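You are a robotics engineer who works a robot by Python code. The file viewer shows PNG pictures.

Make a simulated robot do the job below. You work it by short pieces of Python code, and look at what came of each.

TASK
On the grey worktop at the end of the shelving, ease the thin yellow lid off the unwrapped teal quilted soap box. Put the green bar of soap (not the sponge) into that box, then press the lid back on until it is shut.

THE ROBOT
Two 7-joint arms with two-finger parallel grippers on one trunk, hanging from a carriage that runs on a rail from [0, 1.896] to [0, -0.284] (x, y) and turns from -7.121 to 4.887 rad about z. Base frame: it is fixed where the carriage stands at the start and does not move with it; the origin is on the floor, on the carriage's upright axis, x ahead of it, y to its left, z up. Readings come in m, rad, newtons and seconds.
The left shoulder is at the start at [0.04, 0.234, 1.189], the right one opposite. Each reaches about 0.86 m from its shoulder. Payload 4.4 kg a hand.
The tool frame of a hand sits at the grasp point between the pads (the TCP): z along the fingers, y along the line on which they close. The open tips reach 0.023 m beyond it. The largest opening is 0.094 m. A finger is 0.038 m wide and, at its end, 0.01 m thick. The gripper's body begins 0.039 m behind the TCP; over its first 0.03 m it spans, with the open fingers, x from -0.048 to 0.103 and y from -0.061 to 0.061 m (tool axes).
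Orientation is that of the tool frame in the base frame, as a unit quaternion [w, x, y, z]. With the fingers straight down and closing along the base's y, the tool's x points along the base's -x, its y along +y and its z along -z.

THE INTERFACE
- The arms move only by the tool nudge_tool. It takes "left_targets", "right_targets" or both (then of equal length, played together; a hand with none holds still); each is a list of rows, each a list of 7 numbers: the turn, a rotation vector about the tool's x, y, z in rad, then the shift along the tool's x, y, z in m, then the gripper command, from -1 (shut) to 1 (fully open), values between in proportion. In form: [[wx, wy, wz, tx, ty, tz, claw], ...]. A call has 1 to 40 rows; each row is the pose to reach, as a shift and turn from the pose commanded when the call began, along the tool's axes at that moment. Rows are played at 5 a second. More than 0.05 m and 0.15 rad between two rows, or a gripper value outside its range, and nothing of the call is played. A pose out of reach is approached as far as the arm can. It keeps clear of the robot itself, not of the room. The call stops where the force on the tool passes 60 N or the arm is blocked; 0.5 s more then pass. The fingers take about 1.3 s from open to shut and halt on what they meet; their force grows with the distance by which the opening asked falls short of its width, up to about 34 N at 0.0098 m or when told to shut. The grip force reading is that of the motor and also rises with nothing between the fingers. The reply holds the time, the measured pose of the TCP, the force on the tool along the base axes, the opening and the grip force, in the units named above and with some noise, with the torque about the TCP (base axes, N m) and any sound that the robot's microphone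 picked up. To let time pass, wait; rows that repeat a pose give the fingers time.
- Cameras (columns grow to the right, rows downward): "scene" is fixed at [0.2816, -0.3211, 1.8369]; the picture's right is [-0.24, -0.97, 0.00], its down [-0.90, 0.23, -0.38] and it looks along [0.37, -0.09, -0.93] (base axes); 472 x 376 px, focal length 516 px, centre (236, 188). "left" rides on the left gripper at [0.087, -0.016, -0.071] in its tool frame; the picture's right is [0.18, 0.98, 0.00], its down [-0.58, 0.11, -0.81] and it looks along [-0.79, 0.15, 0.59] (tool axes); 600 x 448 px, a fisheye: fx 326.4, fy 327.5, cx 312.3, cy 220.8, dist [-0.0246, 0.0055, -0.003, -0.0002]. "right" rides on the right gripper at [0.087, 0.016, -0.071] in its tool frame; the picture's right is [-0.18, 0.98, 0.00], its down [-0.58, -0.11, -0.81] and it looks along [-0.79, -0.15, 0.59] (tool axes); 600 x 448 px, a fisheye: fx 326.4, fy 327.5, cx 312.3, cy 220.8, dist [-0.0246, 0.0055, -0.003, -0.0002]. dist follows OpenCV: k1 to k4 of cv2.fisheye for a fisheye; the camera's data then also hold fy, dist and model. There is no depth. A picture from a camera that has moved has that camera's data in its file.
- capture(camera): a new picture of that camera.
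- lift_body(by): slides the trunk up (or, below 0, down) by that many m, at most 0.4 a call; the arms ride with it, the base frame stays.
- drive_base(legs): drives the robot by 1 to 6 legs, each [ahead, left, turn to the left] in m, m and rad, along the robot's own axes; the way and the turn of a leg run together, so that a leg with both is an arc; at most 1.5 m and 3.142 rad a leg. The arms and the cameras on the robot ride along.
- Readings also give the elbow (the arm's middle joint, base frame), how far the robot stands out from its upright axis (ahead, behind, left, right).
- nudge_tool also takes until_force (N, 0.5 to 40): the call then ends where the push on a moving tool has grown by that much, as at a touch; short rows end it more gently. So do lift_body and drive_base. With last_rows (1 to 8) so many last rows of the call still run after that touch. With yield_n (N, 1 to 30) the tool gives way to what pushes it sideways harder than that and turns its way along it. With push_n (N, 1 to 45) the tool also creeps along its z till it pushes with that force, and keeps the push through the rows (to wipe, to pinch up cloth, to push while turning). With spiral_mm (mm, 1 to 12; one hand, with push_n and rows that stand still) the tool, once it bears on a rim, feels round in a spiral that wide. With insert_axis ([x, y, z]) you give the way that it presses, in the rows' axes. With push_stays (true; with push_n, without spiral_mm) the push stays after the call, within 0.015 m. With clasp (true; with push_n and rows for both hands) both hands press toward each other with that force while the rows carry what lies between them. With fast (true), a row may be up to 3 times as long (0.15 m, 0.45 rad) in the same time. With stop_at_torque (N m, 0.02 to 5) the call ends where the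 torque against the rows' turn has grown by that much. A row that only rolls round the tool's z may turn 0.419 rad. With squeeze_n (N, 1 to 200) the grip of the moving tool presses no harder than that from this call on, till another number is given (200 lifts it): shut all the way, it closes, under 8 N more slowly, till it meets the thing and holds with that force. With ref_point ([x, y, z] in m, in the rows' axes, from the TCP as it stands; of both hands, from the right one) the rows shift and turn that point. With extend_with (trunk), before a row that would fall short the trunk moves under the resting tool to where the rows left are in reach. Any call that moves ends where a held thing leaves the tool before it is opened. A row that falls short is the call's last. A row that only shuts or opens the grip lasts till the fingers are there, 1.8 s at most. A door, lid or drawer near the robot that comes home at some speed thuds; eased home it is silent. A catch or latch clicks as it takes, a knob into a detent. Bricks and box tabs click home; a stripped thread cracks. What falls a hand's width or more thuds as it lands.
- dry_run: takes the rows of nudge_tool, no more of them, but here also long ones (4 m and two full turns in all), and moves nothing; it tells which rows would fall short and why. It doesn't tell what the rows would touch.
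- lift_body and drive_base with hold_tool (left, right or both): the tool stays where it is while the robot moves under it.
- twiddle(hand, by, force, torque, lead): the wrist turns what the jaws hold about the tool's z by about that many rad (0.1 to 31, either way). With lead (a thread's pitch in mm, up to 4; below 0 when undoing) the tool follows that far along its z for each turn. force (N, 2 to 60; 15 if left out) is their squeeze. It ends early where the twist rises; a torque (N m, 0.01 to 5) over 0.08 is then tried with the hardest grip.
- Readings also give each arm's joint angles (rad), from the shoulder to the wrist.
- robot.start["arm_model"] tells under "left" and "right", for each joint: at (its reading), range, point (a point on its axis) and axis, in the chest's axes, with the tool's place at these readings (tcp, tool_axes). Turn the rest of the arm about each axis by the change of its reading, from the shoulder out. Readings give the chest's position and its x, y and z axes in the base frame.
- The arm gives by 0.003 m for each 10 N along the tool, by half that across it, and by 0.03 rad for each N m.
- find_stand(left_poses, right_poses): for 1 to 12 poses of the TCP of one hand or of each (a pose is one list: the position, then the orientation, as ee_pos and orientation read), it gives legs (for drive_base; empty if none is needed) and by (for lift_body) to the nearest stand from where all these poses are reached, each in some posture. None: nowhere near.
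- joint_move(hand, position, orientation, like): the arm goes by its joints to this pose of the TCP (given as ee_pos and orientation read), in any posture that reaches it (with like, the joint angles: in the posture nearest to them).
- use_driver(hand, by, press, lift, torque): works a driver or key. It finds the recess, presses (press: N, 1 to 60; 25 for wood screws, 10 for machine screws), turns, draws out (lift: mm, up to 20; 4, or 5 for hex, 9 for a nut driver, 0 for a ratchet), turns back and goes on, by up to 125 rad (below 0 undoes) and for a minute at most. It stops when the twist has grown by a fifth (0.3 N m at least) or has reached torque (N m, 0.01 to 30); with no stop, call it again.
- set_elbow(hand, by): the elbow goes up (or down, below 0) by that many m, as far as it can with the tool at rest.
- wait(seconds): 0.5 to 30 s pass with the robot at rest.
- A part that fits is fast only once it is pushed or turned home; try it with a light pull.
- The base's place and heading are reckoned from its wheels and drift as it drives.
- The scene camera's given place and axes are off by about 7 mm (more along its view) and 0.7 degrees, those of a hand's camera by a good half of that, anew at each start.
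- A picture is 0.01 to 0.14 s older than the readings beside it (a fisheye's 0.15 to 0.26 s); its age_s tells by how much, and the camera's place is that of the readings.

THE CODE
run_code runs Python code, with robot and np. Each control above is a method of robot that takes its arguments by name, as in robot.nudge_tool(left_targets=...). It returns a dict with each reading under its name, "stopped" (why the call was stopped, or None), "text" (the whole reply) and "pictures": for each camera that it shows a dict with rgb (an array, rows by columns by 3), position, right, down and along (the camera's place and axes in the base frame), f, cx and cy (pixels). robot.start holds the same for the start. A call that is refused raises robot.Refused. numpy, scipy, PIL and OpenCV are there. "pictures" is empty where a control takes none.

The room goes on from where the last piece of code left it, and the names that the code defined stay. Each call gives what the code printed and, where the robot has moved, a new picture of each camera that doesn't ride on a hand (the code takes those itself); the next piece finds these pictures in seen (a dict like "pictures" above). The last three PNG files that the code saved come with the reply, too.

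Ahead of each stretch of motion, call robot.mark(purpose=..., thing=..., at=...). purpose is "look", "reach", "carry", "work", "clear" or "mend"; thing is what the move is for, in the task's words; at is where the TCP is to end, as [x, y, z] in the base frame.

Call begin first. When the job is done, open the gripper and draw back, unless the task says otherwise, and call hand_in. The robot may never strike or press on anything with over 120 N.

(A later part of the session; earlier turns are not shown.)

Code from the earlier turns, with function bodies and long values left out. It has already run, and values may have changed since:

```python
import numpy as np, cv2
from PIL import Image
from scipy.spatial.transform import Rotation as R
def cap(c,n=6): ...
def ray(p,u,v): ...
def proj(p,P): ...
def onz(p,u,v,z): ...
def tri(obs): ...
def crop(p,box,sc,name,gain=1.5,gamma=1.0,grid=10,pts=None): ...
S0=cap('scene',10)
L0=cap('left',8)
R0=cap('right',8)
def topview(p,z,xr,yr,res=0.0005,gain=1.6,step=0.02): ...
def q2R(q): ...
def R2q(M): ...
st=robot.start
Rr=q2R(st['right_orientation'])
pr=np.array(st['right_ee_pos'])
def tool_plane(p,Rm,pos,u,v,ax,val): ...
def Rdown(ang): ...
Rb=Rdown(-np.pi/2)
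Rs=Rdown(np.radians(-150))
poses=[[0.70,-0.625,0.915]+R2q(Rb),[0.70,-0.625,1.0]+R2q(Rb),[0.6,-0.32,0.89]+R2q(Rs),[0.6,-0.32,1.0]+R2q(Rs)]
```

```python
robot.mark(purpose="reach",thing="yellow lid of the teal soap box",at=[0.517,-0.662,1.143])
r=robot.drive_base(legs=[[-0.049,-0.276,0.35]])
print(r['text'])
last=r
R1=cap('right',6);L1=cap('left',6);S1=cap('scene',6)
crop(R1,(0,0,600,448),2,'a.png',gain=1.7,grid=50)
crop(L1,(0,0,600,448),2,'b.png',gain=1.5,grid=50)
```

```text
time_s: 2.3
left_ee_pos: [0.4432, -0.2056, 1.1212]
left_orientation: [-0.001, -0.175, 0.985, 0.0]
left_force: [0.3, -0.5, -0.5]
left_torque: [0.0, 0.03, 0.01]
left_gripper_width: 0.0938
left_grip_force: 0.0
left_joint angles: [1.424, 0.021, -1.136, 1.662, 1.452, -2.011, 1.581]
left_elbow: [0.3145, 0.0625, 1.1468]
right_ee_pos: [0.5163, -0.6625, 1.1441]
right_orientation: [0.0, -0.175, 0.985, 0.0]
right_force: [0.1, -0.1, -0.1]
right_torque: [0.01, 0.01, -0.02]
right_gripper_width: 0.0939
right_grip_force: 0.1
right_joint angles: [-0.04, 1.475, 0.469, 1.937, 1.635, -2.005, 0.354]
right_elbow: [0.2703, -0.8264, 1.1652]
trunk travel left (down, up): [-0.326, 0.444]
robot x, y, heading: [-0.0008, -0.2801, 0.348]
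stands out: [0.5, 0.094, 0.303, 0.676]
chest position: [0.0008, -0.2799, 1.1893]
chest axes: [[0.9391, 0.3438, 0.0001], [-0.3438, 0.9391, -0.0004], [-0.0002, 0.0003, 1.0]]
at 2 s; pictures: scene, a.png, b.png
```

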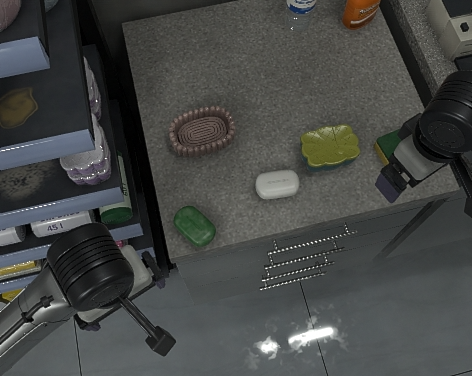

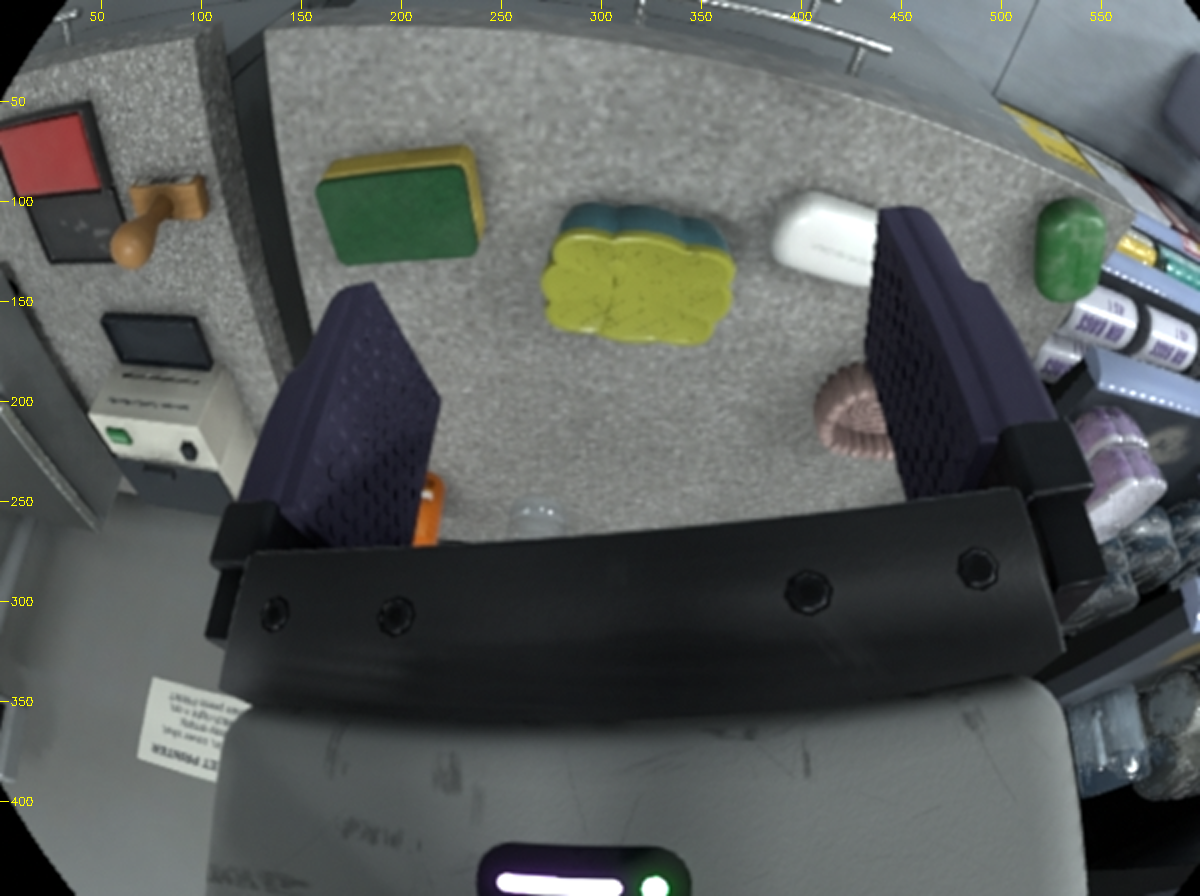

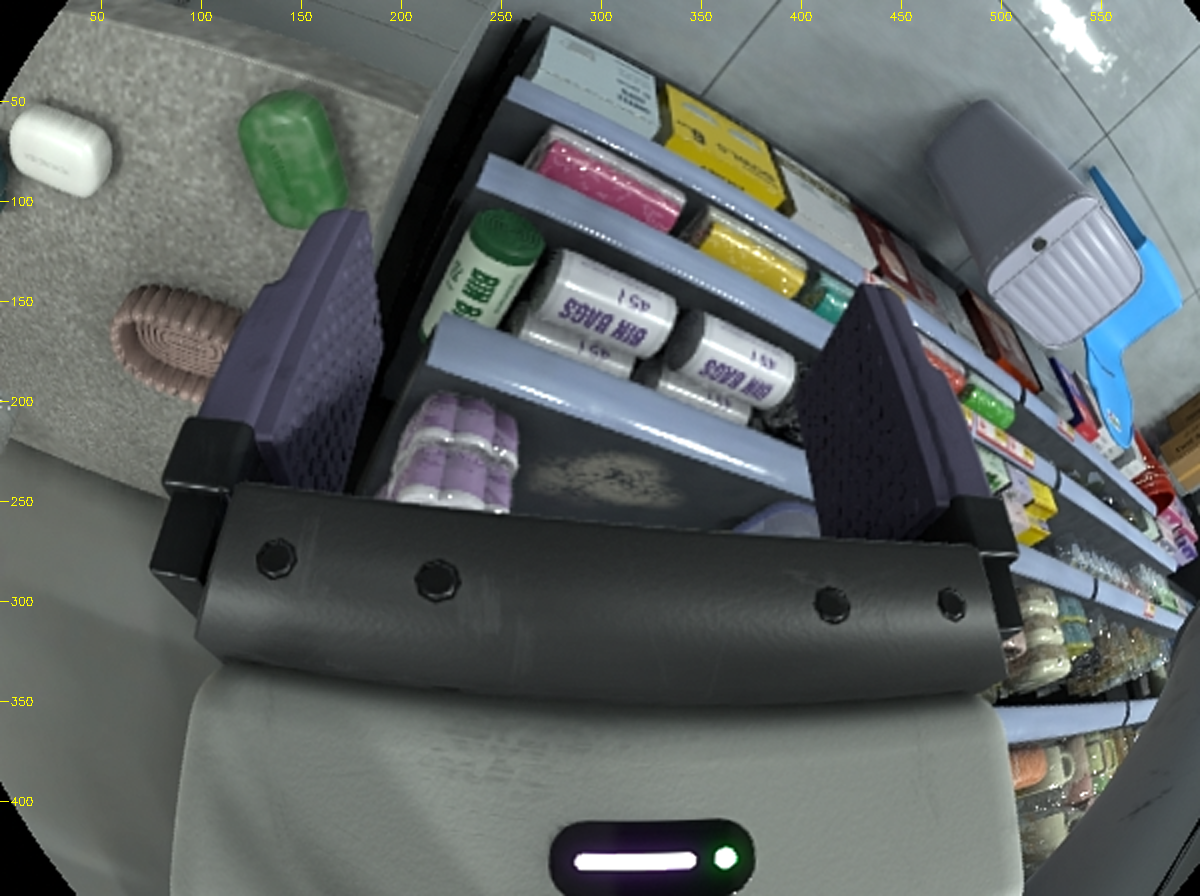

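```python
from scipy.spatial.transform import Slerp
def meas(h,n=8):
    rs=[robot.capture(camera='scene') for _ in range(n)]
    if h+'_ee_pos' not in rs[0]: print(rs[0].keys());return None
    p=np.mean([r[h+'_ee_pos'] for r in rs],0)
    M=R.from_matrix([q2R(r[h+'_orientation']) for r in rs]).mean().as_matrix()
    return p,M
m=meas('right');print(m)
print(robot.capture(camera='right')['text'])
Image.fromarray(np.hstack([topview(R0,0.898,(0.62,0.78),(-0.72,-0.54),0.00025),topview(R1,0.898,(0.62,0.78),(-0.72,-0.54),0.00025)])).save('b.png')
crop(R1,(260,90,380,185),10,'a.png',gain=1.9)
```

```text
dict_keys(['stopped', 'text', 'taken', 'pictures'])
None
taken
at 2 s; pictures: b.png, a.png
```

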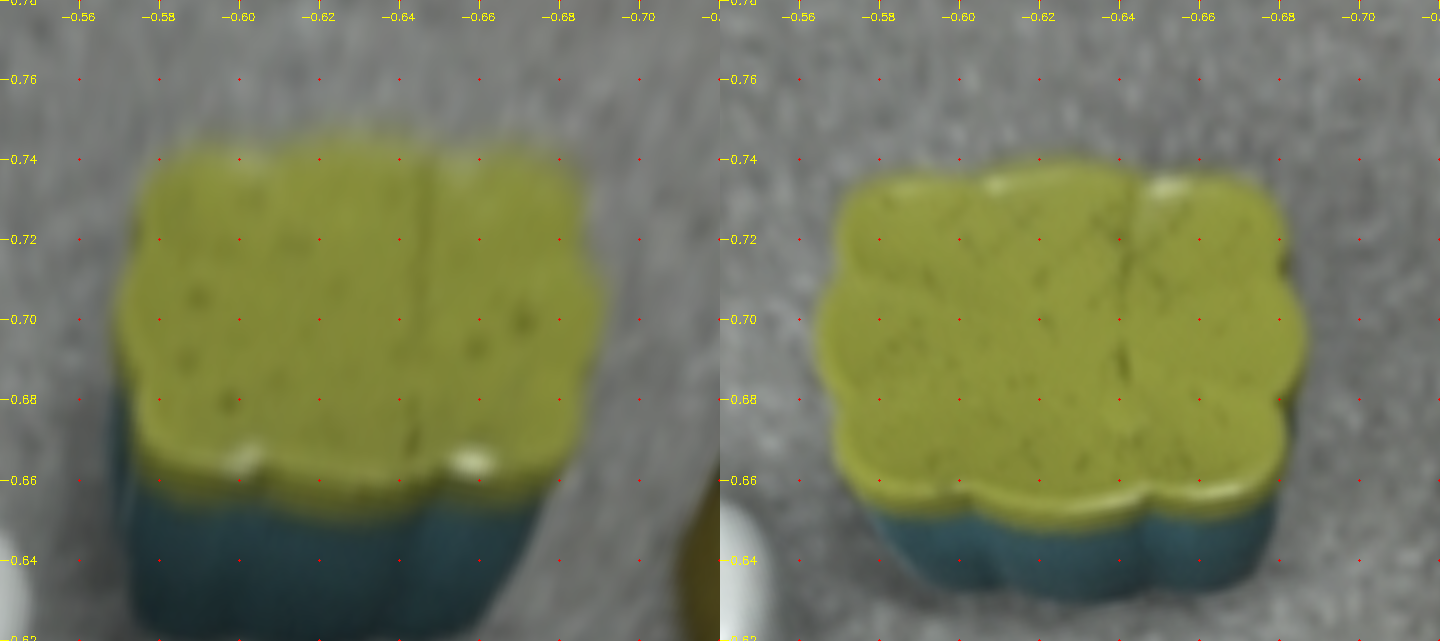

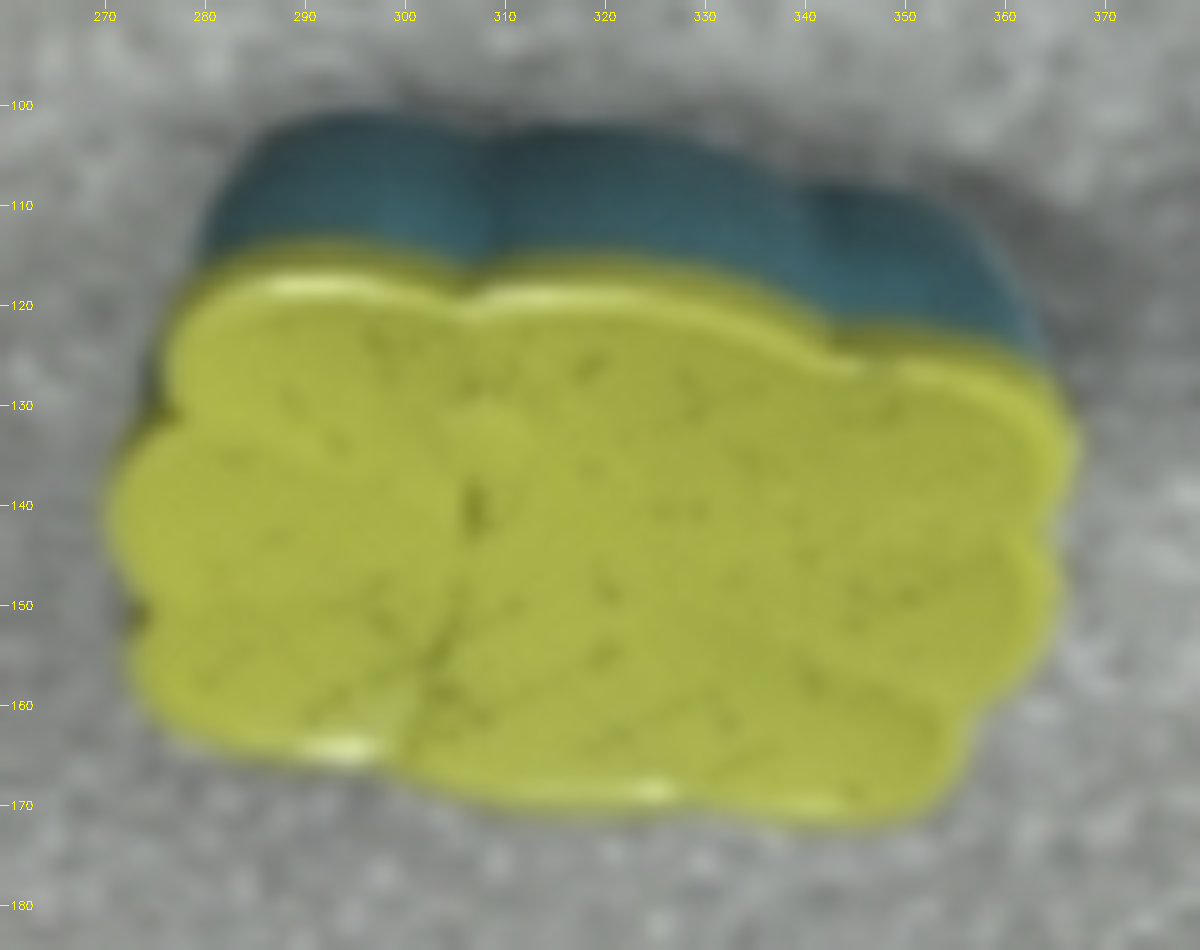

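```python
CMD={h:(np.array(last[h+'_ee_pos']),q2R(last[h+'_orientation'])) for h in ['left','right']}
GR={'left':1.0,'right':1.0}
def w2g(w): return float(np.clip(w/0.094*2-1,-1,1))
def path(h,wps,v=0.035,w=0.11,nmin=2,ease=True,blend=0.0):
    """wps: list of (pos,Rot,grip); returns absolute poses"""
    P=[CMD[h][0]]+[np.array(a[0],float) for a in wps];M=[CMD[h][1]]+[a[1] for a in wps];G=[GR[h]]+[a[2] for a in wps]
    T=[0]
    for i in range(1,len(P)):
        T.append(T[-1]+max(np.linalg.norm(P[i]-P[i-1])/v,R.from_matrix(M[i-1].T@M[i]).magnitude()/w,1e-3))
    T=np.array(T);L=T[-1]
    if ease:
        n=max(nmin,int(np.ceil(L+2)))
        wt=np.minimum(1,np.minimum(np.arange(1,n+1),np.arange(n,0,-1))/3.)
    else:
        n=max(nmin,int(np.ceil(L)));wt=np.ones(n)
    ts=np.minimum(np.cumsum(wt)/wt.sum()*L,L)
    sl=Slerp(T,R.from_matrix(M));P=np.array(P);out=[]
    for t in ts:
        b=min(blend,t,L-t);tt=np.linspace(t-b,t+b,9)
        out.append((np.array([np.interp(tt,T,P[:,k]).mean() for k in range(3)]),sl(t).as_matrix(),float(np.interp(t,T,G))))
    return out
def rows(h,ab):
    p0,M0=CMD[h]
    return [[float(x) for x in list(R.from_matrix(M0.T@M).as_rotvec())+list(M0.T@(p-p0))+[g]] for p,M,g in ab]
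LOG=[]
def show(r,h):
    print(h,'t',r['time_s'],'stopped',r['stopped'],'pos',r[h+'_ee_pos'],'q',r[h+'_orientation'],'F',r[h+'_force'],'T',r[h+'_torque'],'w',r[h+'_gripper_width'],'gf',r[h+'_grip_force'])
    known=('left_','right_','time_s','trunk','robot x','stands','chest')
    for l in r['text'].split('\n'):
        if not l.startswith(known) or 'mean' in l: print('  >',l)
def play(h,ab,**kw):
    global last
    r=robot.nudge_tool(**{h+'_targets':rows(h,ab)},**kw);last=r;LOG.append(r)
    if r['stopped'] is None and 'push_n' not in kw: CMD[h]=(ab[-1][0],ab[-1][1])
    else: CMD[h]=(np.array(r[h+'_ee_pos']),q2R(r[h+'_orientation']))
    GR[h]=ab[-1][2];show(r,h);return r
def dry(h,ab): 
    t=robot.dry_run(**{h+'_targets':rows(h,ab)});print(t['text']);return t
ab=path('right',[([0.697,-0.625,0.975],Rb,1.0)])
t=dry('right',ab);print(len(ab),{k:v for k,v in t.items() if k not in('pictures','text')})
```

```text
every row is in reach
14 {'stopped': None, 'every row is in reach': ''}
at 2 s; pictures: scene
```

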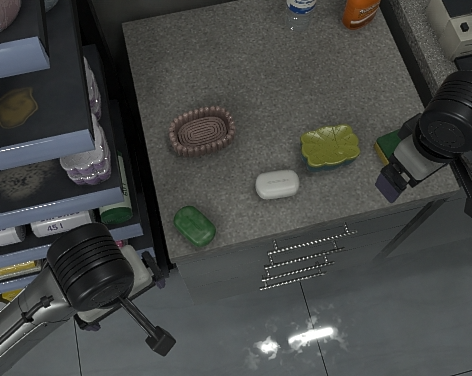

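```python
T1=(CMD['right'][0].copy(),CMD['right'][1].copy())
robot.mark(purpose="reach",thing="yellow lid of the teal soap box",at=[0.697,-0.625,0.975])
r=play('right',ab)
print(r['right_joint angles'],r['right_elbow'],r['pictures'].keys())
R2=cap('right',10);S2=cap('scene',6)
crop(R2,(0,0,600,448),2,'a.png',gain=1.7,grid=50)
crop(R2,(170,20,450,250),5,'b.png',gain=1.7,grid=10)
for i in range(3):
    p=robot.capture(camera='right')['pictures']['right'];print(p['position'],p['along'])
```

```text
right t 5.6 stopped None pos [0.6976, -0.6236, 0.9746] q [0.0, -0.707, 0.707, 0.001] F [0.0, -0.6, -0.3] T [-0.02, 0.02, 0.02] w 0.0939 gf 0.1
  > right joints allow a turn about the tool's z of: [4.538, -1.745]
[-1.065, 2.133, 0.534, 1.29, 2.035, -1.107, -1.19] [0.4135, -0.7056, 1.2681] dict_keys([])
[ 0.6814 -0.7103  1.0452] [ 0.1457  0.7915 -0.5935]
[ 0.6814 -0.7103  1.0452] [ 0.1457  0.7915 -0.5935]
[ 0.6814 -0.7103  1.0452] [ 0.1457  0.7915 -0.5935]
at 6 s; pictures: scene, a.png, b.png
```

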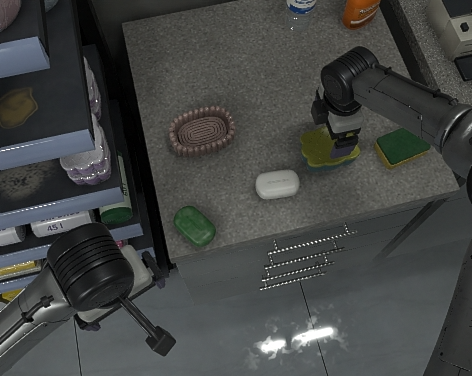

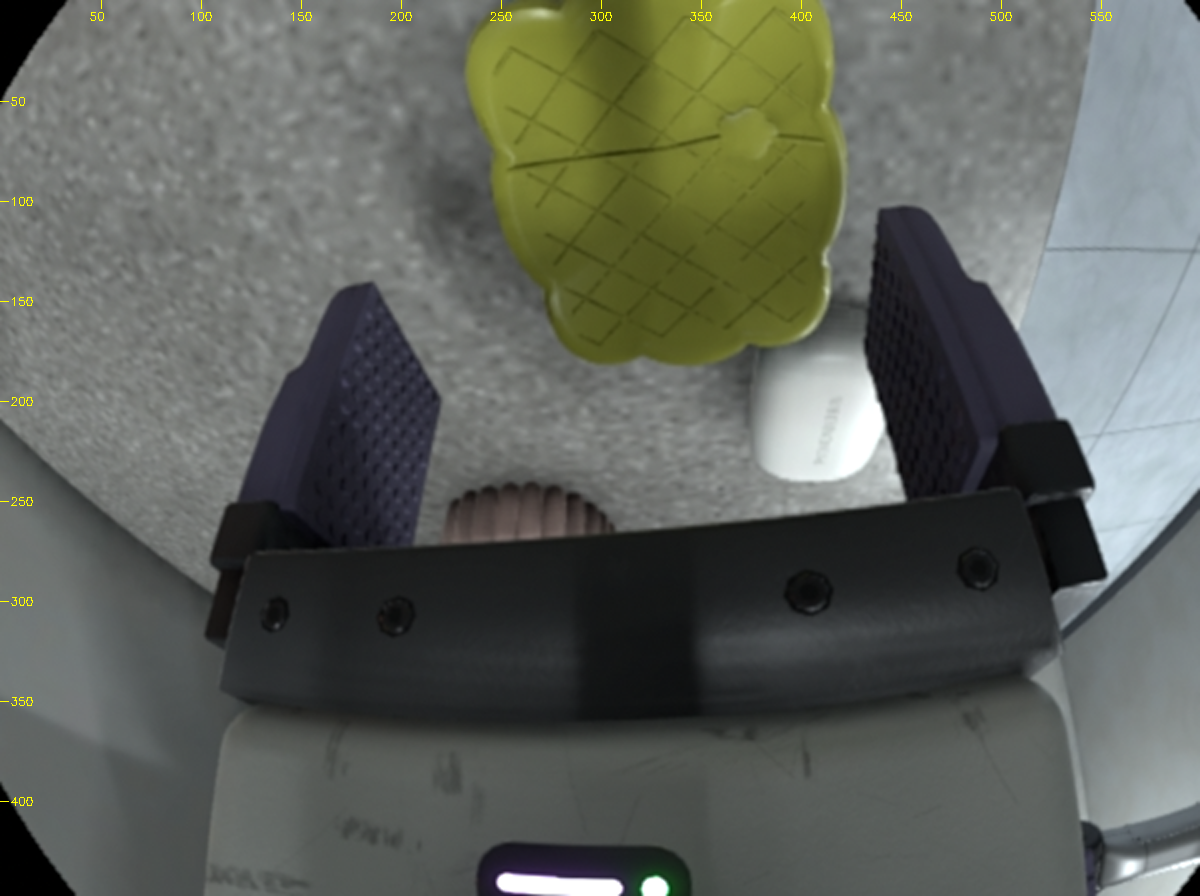

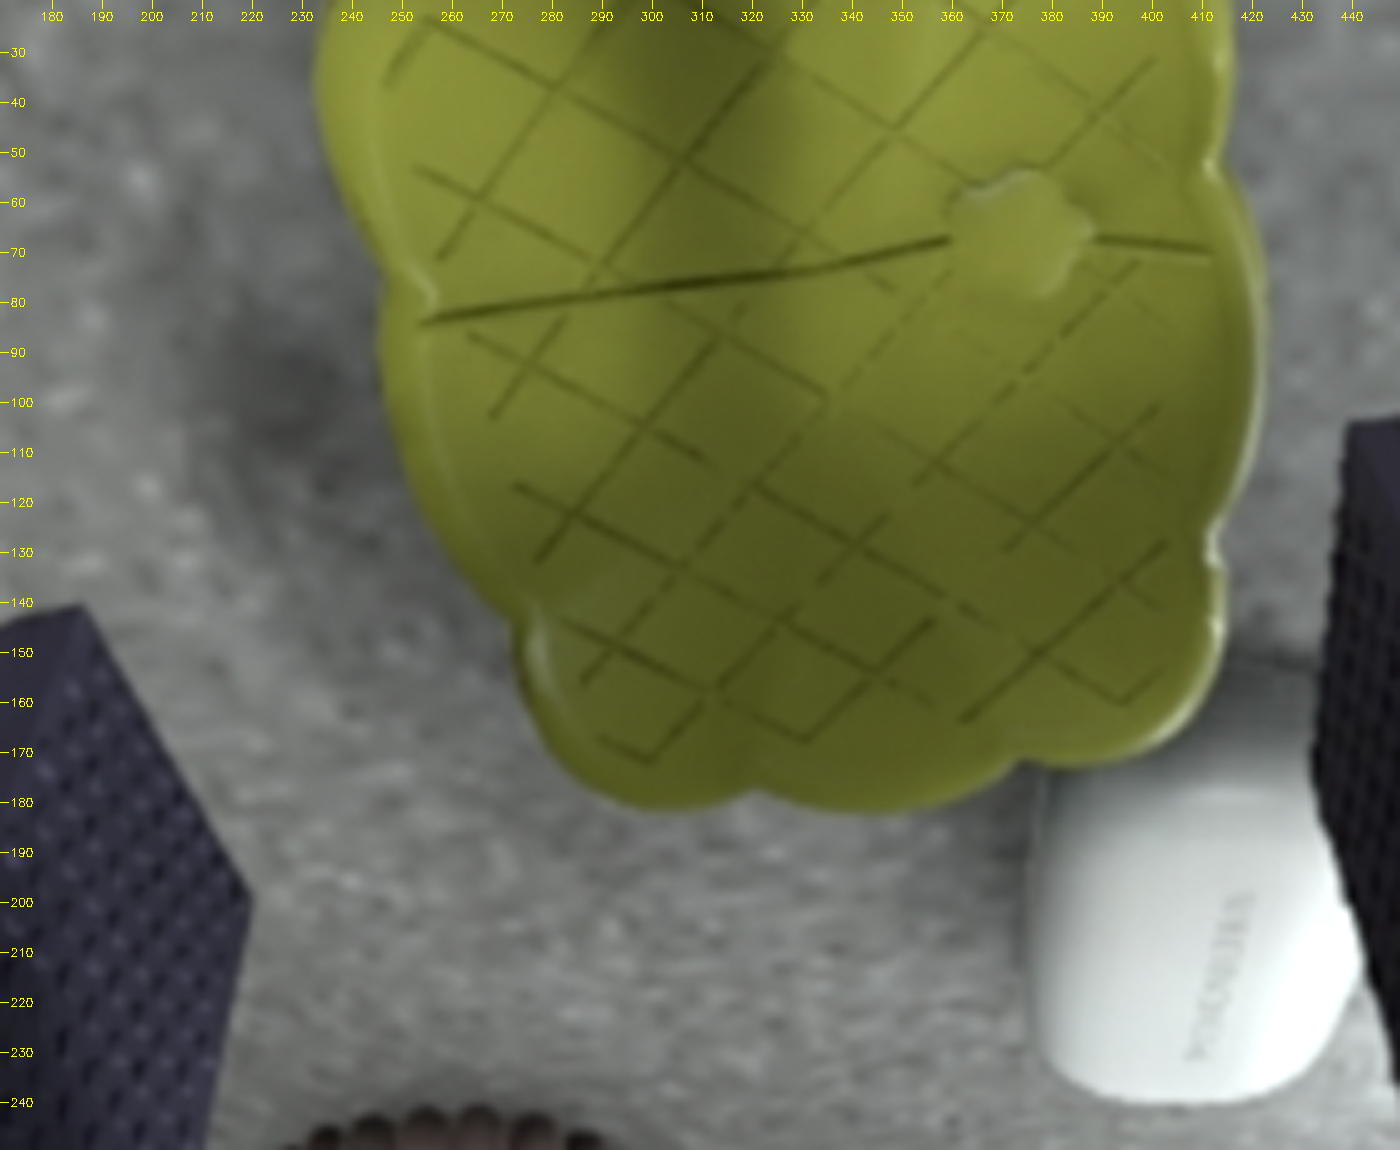

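```python
from scipy.optimize import least_squares
def rect(p,z,xr,yr,res):
    xs=np.arange(xr[0],xr[1],res);ys=np.arange(yr[0],yr[1],res)
    X,Y=np.meshgrid(xs,ys,indexing='ij')
    uv=proj(p,np.stack([X.ravel(),Y.ravel(),np.full(X.size,z)],1)).reshape(X.shape+(2,)).astype(np.float32)
    im=cv2.remap(p['rgb'].astype(np.float32),uv[...,0],uv[...,1],cv2.INTER_CUBIC)
    g=np.log(np.maximum(im.mean(2),1))
    hp=cv2.GaussianBlur(g,(0,0),0.0012/res)-cv2.GaussianBlur(g,(0,0),0.004/res)
    sat=(im.max(2)-im.min(2))/np.maximum(im.mean(2),1)
    ok=(cv2.GaussianBlur(sat,(0,0),1)<0.13)&(im.mean(2)>42)&(np.abs(hp)<0.12)
    return hp,ok
def tmatch(pa,pb,z,xr=(0.55,1.05),yr=(-0.86,-0.26),res=0.001,hw=18,sr=18,step=24,thr=0.55):
    A,oa=rect(pa,z,xr,yr,res);B,ob=rect(pb,z,xr,yr,res);out=[]
    B=np.pad(B*ob,sr)
    for i in range(hw,A.shape[0]-hw,step):
        for j in range(hw,A.shape[1]-hw,step):
            if oa[i-hw:i+hw+1,j-hw:j+hw+1].mean()<0.995 or ob[i-hw:i+hw+1,j-hw:j+hw+1].mean()<0.97: continue
            c=cv2.matchTemplate(B[i-hw:i+hw+1+2*sr,j-hw:j+hw+1+2*sr],A[i-hw:i+hw+1,j-hw:j+hw+1],cv2.TM_CCOEFF_NORMED)
            a,b=np.unravel_index(c.argmax(),c.shape)
            if c[a,b]<thr or min(a,b)==0 or max(a,b)==2*sr: continue
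            da=.5*(c[a-1,b]-c[a+1,b])/(c[a-1,b]-2*c[a,b]+c[a+1,b]);db=.5*(c[a,b-1]-c[a,b+1])/(c[a,b-1]-2*c[a,b]+c[a,b+1])
            Pa=np.array([xr[0]+i*res,yr[0]+j*res,z]);Pb=Pa+np.array([a+da-sr,b+db-sr,0])*res
            out.append((proj(pa,Pa)[0],proj(pb,Pb)[0],c[a,b],Pa,Pb-Pa))
    return out
V={'S':S0,'R0':R0,'R1':R1,'R2':R2,'L0':L0,'L1':L1}
MT={}
for a,b in [('S','R0'),('S','R1'),('S','R2'),('S','L0'),('S','L1'),('R1','R2'),('R0','R1'),('L0','L1'),('L1','R1'),('L1','R2')]:
    m=tmatch(V[a],V[b],0.862);MT[a,b]=m
    if m: print(a,b,len(m),np.median([x[2] for x in m]),np.median([x[4] for x in m],0),np.std([x[4] for x in m],0))
crop(R2,(160,125,240,215),10,'a.png',gain=2.5)
crop(R2,(410,90,490,190),10,'b.png',gain=2.5)
```

```text
S R0 50 0.7837478 [-0.0059 -0.0058  0.    ] [0.004  0.0017 0.    ]
S R1 75 0.86092114 [-0.0068 -0.0057  0.    ] [0.0013 0.0023 0.    ]
S R2 24 0.94500375 [-0.0063 -0.0014  0.    ] [0.003  0.0016 0.    ]
S L0 24 0.9276946 [-0.0075 -0.0168  0.    ] [0.0005 0.0005 0.    ]
S L1 11 0.9698652 [-0.0057 -0.017   0.    ] [0.0004 0.0003 0.    ]
R1 R2 64 0.8455524 [0.0015 0.0042 0.    ] [0.0019 0.0006 0.    ]
R0 R1 94 0.84685874 [-0.0016  0.0001  0.    ] [0.0035 0.0019 0.    ]
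L0 L1 78 0.93018055 [ 0.0039 -0.002   0.    ] [0.0017 0.003  0.    ]
L1 R1 74 0.8571129 [-0.0044  0.0138  0.    ] [0.0011 0.0005 0.    ]
at 6 s; pictures: a.png, b.png
```

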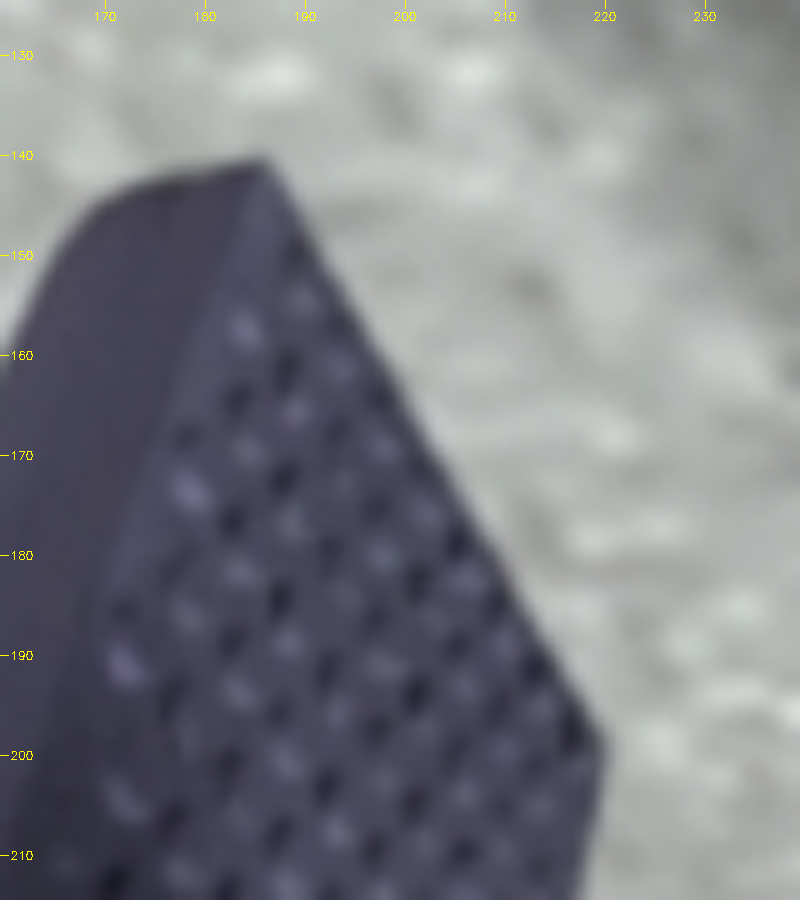

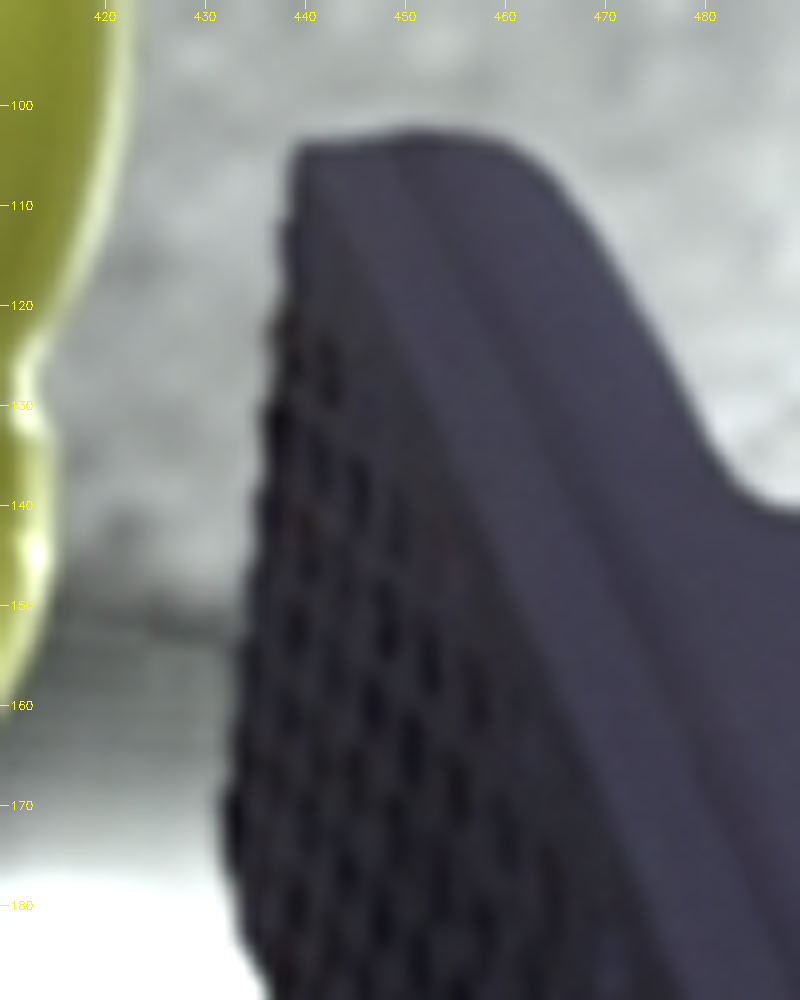

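```python
def mount(h):
    s=1 if h=='right' else -1
    al=np.array([-0.792,-s*0.148,0.5923]);al/=np.linalg.norm(al)
    ri=np.array([al[1],-al[0],0]);ri/=np.linalg.norm(ri)
    return np.array([0.087,s*0.016,-0.071]),np.stack([ri,np.cross(al,ri),al],1)
def camM(p): return R.from_matrix(np.stack([p['right'],p['down'],p['along']],1)).as_matrix()
def mk(p,pos,M):
    q=dict(p);q['position']=pos;q['right'],q['down'],q['along']=M.T;return q
def corr(p,d):
    M=camM(p);return mk(p,p['position']+M@d[:3],M@R.from_rotvec(d[3:6]).as_matrix())
def toolof(p,h):
    mp,mM=mount(h);M=camM(p)@mM.T;return p['position']-M@mp,M
def rays(p,uv):
    uv=np.array(uv,float).reshape(-1,2)
    if p.get('model')=='fisheye':
        K=np.array([[p['f'],0,p['cx']],[0,p['fy'],p['cy']],[0,0,1.]])
        xy=cv2.fisheye.undistortPoints(uv[None].copy(),K,np.array(p['dist'],float))[0]
    else: xy=(uv-[p['cx'],p['cy']])/p['f']
    return xy[:,:1]*p['right']+xy[:,1:]*p['down']+p['along']
def onzs(p,uv,z):
    d=rays(p,uv);return p['position']+d*((z-p['position'][2])/d[:,2:])
for n in ['R0','R1','R2']: print(n,toolof(V[n],'right')[0])
FC=np.array([[186.3,140.3],[220.2,199],[439,103.7],[432,174]])
def BA(V,MT,usef=True):
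    names=[n for n in V if n!='S']
    def unpack(x):
        C={'S':corr(V['S'],x[0:6])}
        for i,n in enumerate(names):
            C[n]=corr(corr(V[n],x[21+6*i:27+6*i]),x[6:12] if n[0]=='R' else x[12:18])
        return C
    def res(x):
        C=unpack(x);z=x[18];o=[]
        for (a,b),m in MT.items():
            if not m: continue
            Pa=onzs(C[a],[k[0] for k in m],z);Pb=onzs(C[b],[k[1] for k in m],z)
            e=((Pa-Pb)[:,:2]/0.0005).ravel();o.append(e/np.sqrt(np.sqrt(1+e*e/4)))
        o.append(x[0:3]/0.007);o.append(x[3:6]/0.012);o.append(x[6:9]/0.004);o.append(x[9:12]/0.007);o.append(x[12:15]/0.004);o.append(x[15:18]/0.007)
        for i,n in enumerate(names):
            s=(0.003,0.004) if n in('R0','L0') else (0.0006,0.002)
            o.append(x[21+6*i:24+6*i]/s[0]);o.append(x[24+6*i:27+6*i]/s[1])
        a,zt=x[19],x[20]
        ct=corr(mk(V['R2'],*mount('right')),x[6:12])
        e=proj(ct,np.array([[a,-.047,zt],[-a,-.047,zt],[a,.047,zt],[-a,.047,zt]]))-FC
        o.append([(a-0.018)/0.001,(zt-0.0225)/0.0007]);o.append(e.ravel()/(1.0 if usef else 1000))
        return np.concatenate(o)
    x0=np.zeros(21+6*len(names));x0[18:21]=[0.862,0.018,0.0225]
    s=least_squares(res,x0,x_scale=0.002)
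    sd=np.sqrt(np.diag(np.linalg.inv(s.jac.T@s.jac)))
    print('S',s.x[:6],'\nR',s.x[6:12],sd[6:12],'\nL',s.x[12:18],'\nz,a,zt',s.x[18:21],sd[18:21],'rms',np.sqrt(np.mean(s.fun**2)),'fing',s.fun[-8:]*(1 if usef else 1000))
    for i,n in enumerate(names): print(n,s.x[21+6*i:27+6*i])
    return s.x,unpack(s.x)
x_,C_=BA(V,MT,False)
X,C=BA(V,MT)
```

```text
R0 [ 0.3533 -0.5361  1.1441]
R1 [ 0.5158 -0.6625  1.1448]
R2 [ 0.6971 -0.6234  0.9741]
S [0.0043 0.0082 0.0027 0.0019 0.005  0.0008] 
R [ 0.003   0.      0.0005 -0.0043 -0.0013  0.0005] [0.0012 0.0024 0.0018 0.0014 0.0034 0.0026] 
L [ 0.003   0.0024 -0.0004 -0.0062  0.0036  0.0061] 
z,a,zt [0.8703 0.018  0.0225] [0.0031 0.001  0.0007] rms 1.0386731676010346 fing [ -6.1173   7.1658  -5.2908   4.5922 -12.1812   5.5934 -10.2292   4.1351]
R0 [-0.0016 -0.      0.0011  0.0006 -0.001  -0.0012]
R1 [ 0.0001 -0.0009  0.0008  0.0003  0.0005 -0.0005]
R2 [-0.      0.0009 -0.0009 -0.0008 -0.0004  0.0008]
L0 [-0.0019  0.0004 -0.0018 -0.0007 -0.0002  0.0001]
L1 [ 0.0001  0.      0.0001 -0.0003  0.0003  0.0005]
S [ 0.0081  0.0065  0.0014  0.0014  0.0003 -0.0086] 
R [-0.0013  0.0017  0.0029 -0.0048  0.0058 -0.0053] [0.0004 0.0006 0.0007 0.0014 0.0025 0.0019] 
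L [ 0.0018  0.0017 -0.002  -0.0061  0.0117  0.0006] 
z,a,zt [0.8698 0.0181 0.0225] [0.0011 0.0003 0.0007] rms 1.0498031599852675 fing [-0.0194 -0.1645  0.0124 -0.0921 -0.6359  0.5399 -1.2785  0.4918]
R0 [-0.0005 -0.      0.0007  0.0011  0.0007 -0.0014]
R1 [ 0.0015 -0.0006  0.0012  0.0005  0.0024 -0.0006]
R2 [-0.     -0.     -0.0019 -0.0002  0.0004  0.0003]
L0 [-0.0018 -0.0001 -0.0025 -0.0005  0.0002 -0.0003]
L1 [ 0.0001  0.      0.0001 -0.0004  0.0009  0.0001]
at 6 s; pictures: none, as the robot has not moved
```

```python
print('notch far-left',tri([(C['R2'],273,143),(C['R1'],329,170),(C['S'],315,130)]))
print('notch near-left',tri([(C['R2'],411.5,128),(C['R1'],343,125.5),(C['S'],325,162)]))
print('notch near-right',tri([(C['R2'],411.5,53),(C['R1'],306,120.5),(C['S'],346,157.5)]))
print('white text',tri([(C['R2'],413.5,215),(C['S'],277.7,180.7),(C['L0'],18,146.5),(C['R0'],368.5,193)]))
z=0.906
ims=[topview(C[n],z,(0.63,0.75),(-0.70,-0.55),0.0002,step=0.01) for n in ['S','R0','R1','R2']]
Image.fromarray(np.vstack([np.hstack(ims[:2]),np.hstack(ims[2:])])).save('a.png')
```

```text
notch far-left (array([ 0.7225, -0.6037,  0.916 ]), [np.float64(0.0006042594091553898), np.float64(0.000651071246932931), np.float64(0.0007675924401093217)])
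notch near-left (array([ 0.6501, -0.6025,  0.9152]), [np.float64(0.00021362365968486202), np.float64(0.000628587614252782), np.float64(0.0007820915035058288)])
notch near-right (array([ 0.6503, -0.6455,  0.9153]), [np.float64(0.00011135211743465789), np.float64(0.0003881812005060344), np.float64(0.00031408448363859137)])
white text (array([ 0.6403, -0.5044,  0.8998]), [np.float64(0.0006618973146693262), np.float64(0.000315707079157526), np.float64(0.000539095119577003), np.float64(0.00036481506833689)])
at 6 s; pictures: a.png
```

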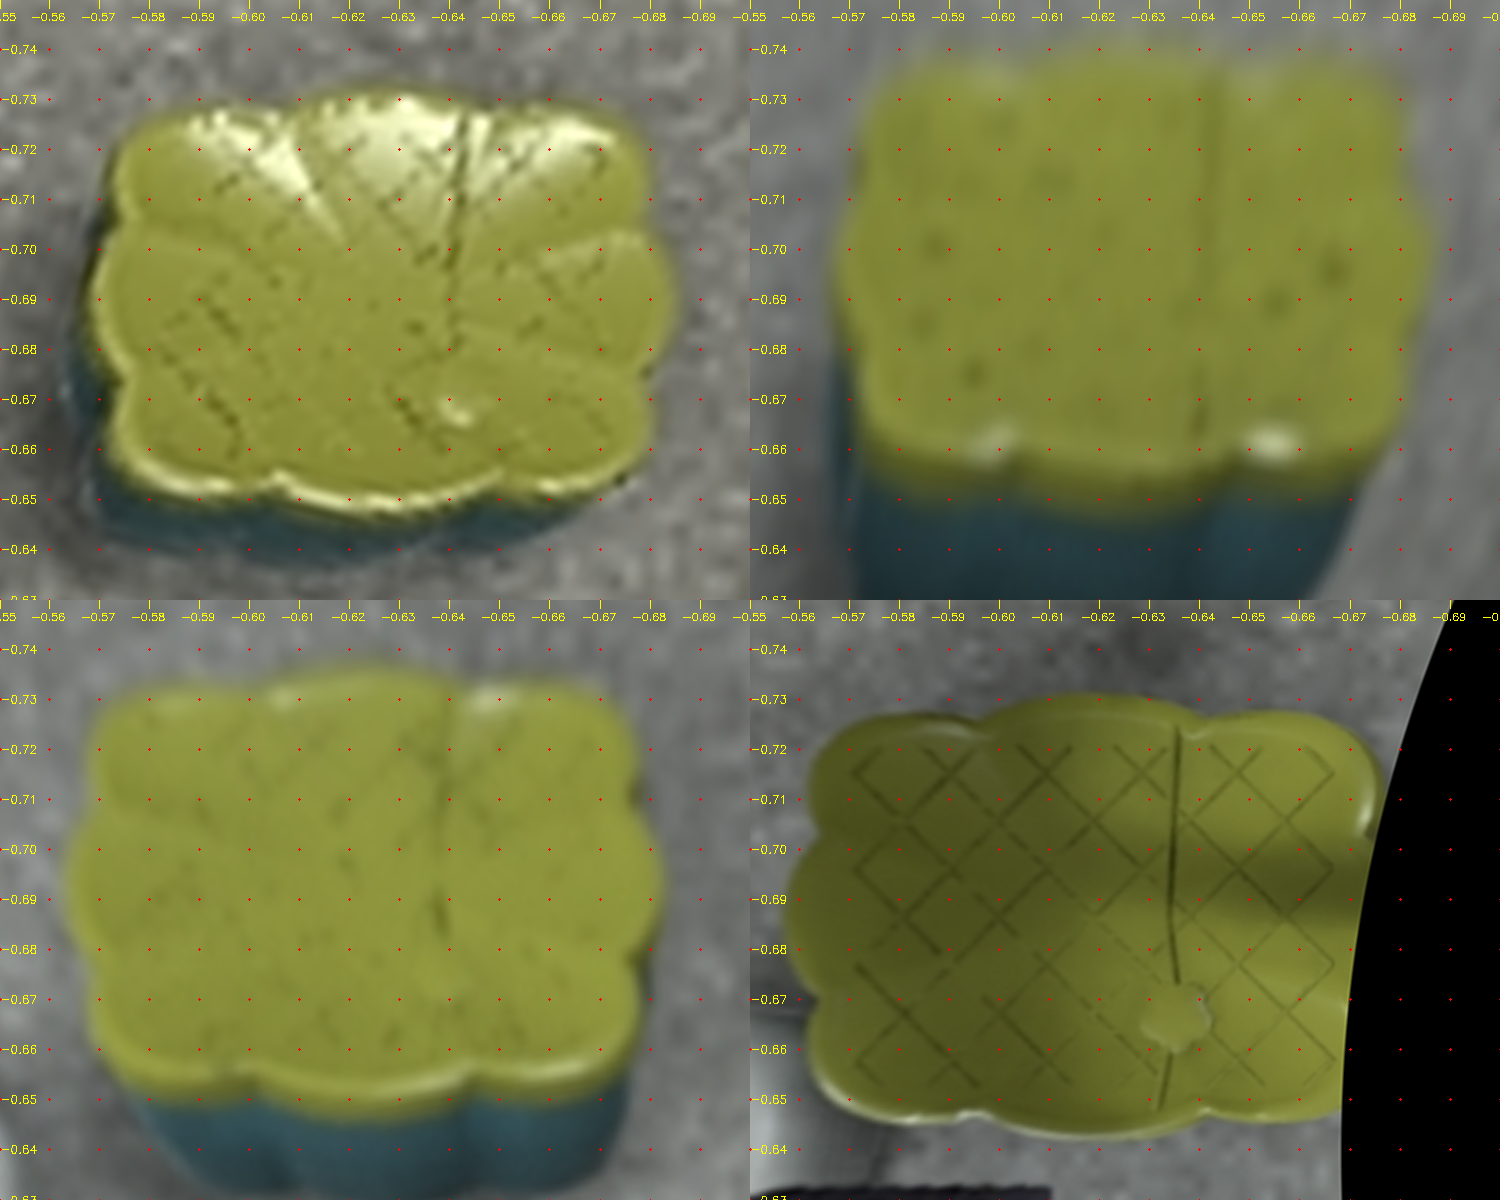

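```python
z=0.9135
ims=[topview(C[n],z,(0.63,0.75),(-0.70,-0.55),0.0002,step=0.01) for n in ['S','R0','R1','R2']]
Image.fromarray(np.vstack([np.hstack(ims[:2]),np.hstack(ims[2:])])).save('a.png')
def sideview(p,ax,val,hr,zr,res=0.0002,gain=2,step=0.01):
    zs=np.arange(zr[1],zr[0],-res);hs=np.arange(hr[1],hr[0],-res)
    Z,H=np.meshgrid(zs,hs,indexing='ij');P=np.zeros((Z.size,3));P[:,2]=Z.ravel();P[:,ax]=val;P[:,1-ax]=H.ravel()
    uv=proj(p,P).reshape(Z.shape+(2,)).astype(np.float32)
    im=cv2.remap(np.clip(p['rgb']*gain,0,255).astype(np.uint8),uv[...,0],uv[...,1],cv2.INTER_CUBIC)
    for x in np.arange(np.ceil(zr[0]/step)*step,zr[1],step):
        r=int((zr[1]-x)/res);cv2.putText(im,'%.2f'%x,(10,r+4),0,.38,(255,255,0),1)
        for y in np.arange(np.ceil(hr[0]/step)*step,hr[1],step): cv2.circle(im,(int((hr[1]-y)/res),r),1,(255,0,0),-1)
    for y in np.arange(np.ceil(hr[0]/step)*step,hr[1],step):
        c=int((hr[1]-y)/res);cv2.putText(im,'%.2f'%y,(c-18,20),0,.35,(255,255,0),1)
    return im
Image.fromarray(np.vstack([sideview(C[n],0,0.645,(-0.70,-0.55),(0.86,0.94)) for n in ['R0','R1']])).save('b.png')
crop(L0,(0,130,40,195),16,'c.png',gain=2.2)
```

```text
at 6 s; pictures: a.png, b.png, c.png
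```

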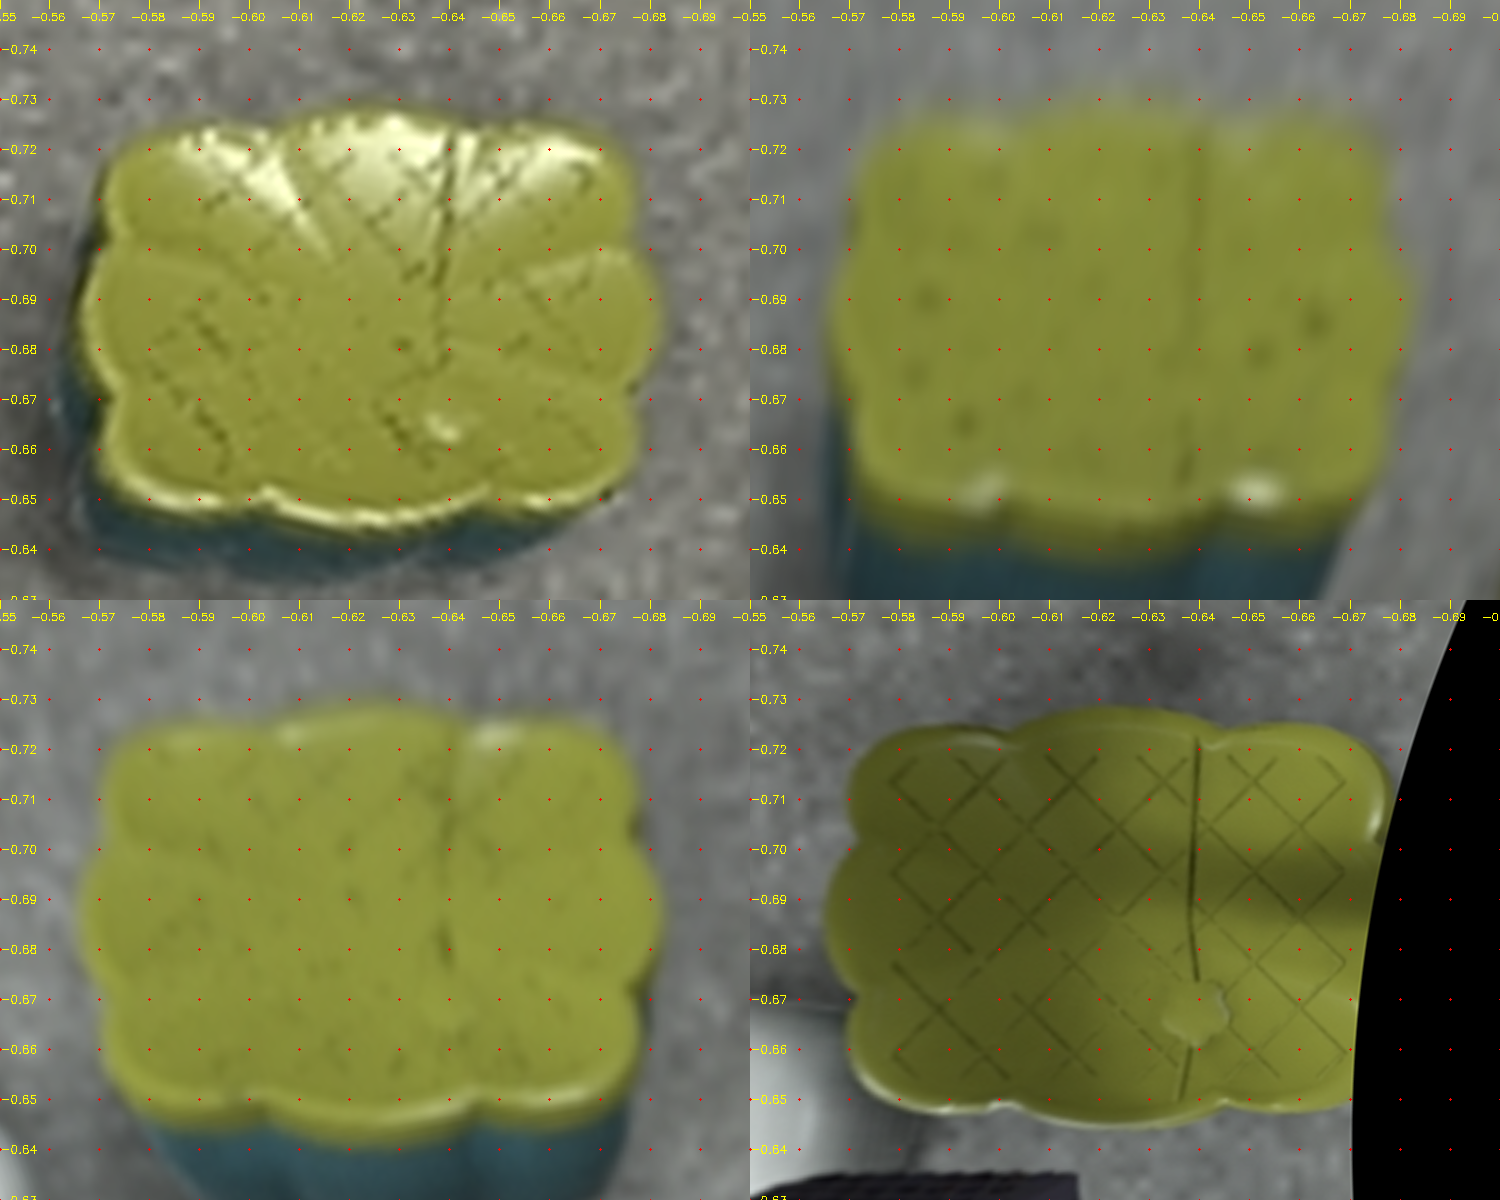

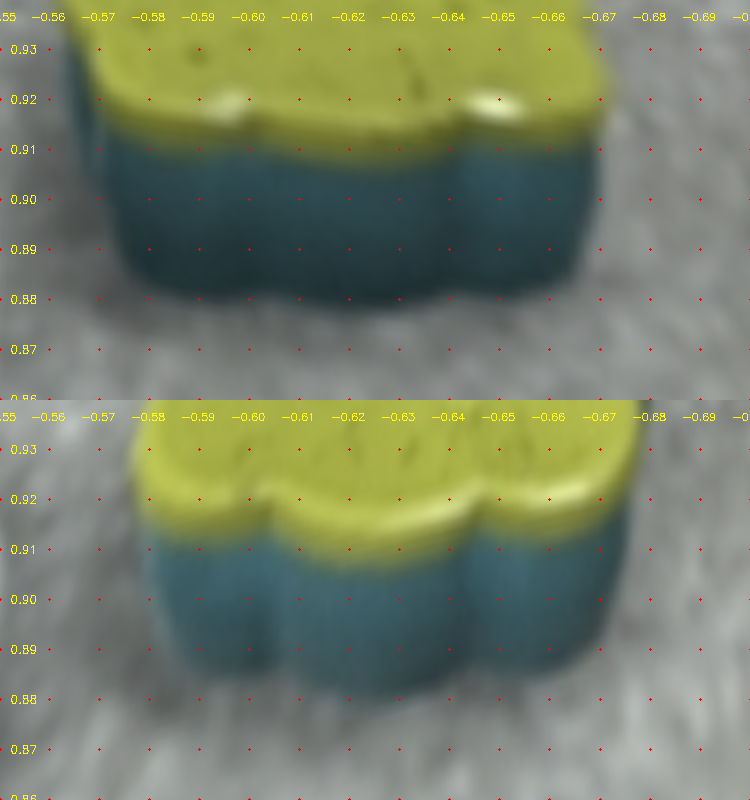

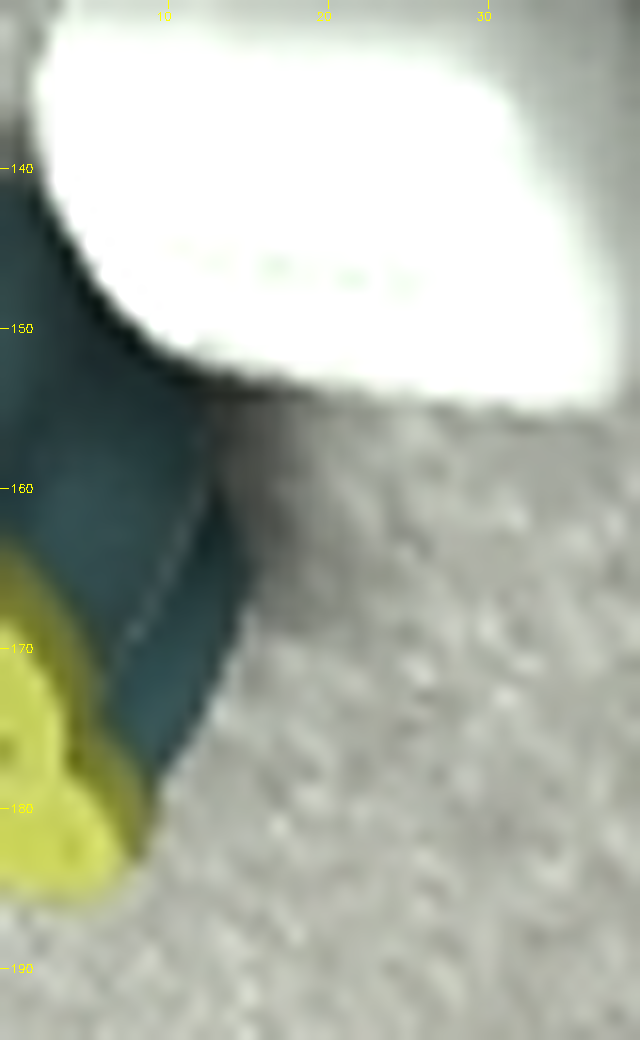

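```python
BOX=np.array([0.6865,-0.6238]);ZT=0.870
robot.mark(purpose="reach",thing="yellow lid of the teal soap box",at=[0.6865,-0.6238,0.932])
ab=path('right',[([*BOX,0.955],Rb,1.0),([*BOX,0.932],Rb,1.0)],v=0.008,blend=0.5)
r=play('right',ab,until_force=5)
def hc(h='right',n=8):
    p=cap(h,n);return p,corr(p,X[6:12] if h=='right' else X[12:18])
def ontool(p,pose,h='right'):
    mp,mM=mount(h);return corr(mk(p,pose[0]+pose[1]@mp,pose[1]@mM),X[6:12] if h=='right' else X[12:18])
R3,R3c=hc();print(toolof(R3,'right'))
R3k=ontool(R3,CMD['right'])
crop(R3,(100,0,520,300),3,'a.png',gain=2,grid=20)
Image.fromarray(np.hstack([topview(p,0.9135,(0.63,0.75),(-0.70,-0.55),0.0002,step=0.01) for p in [C['R2'],R3k]])).save('b.png')
```

```text
right t 7.9 stopped None pos [0.6867, -0.6228, 0.9315] q [-0.001, -0.706, 0.708, 0.001] F [-0.2, 1.0, 0.1] T [0.0, -0.02, 0.04] w 0.0939 gf 0.1
  > right joints allow a turn about the tool's z of: [4.538, -1.745]
(array([ 0.686 , -0.6233,  0.9317]), array([[-0.0011, -1.    , -0.0035],
       [-1.    ,  0.0011, -0.0006],
       [ 0.0006,  0.0035, -1.    ]]))
at 8 s; pictures: scene, a.png, b.png
```

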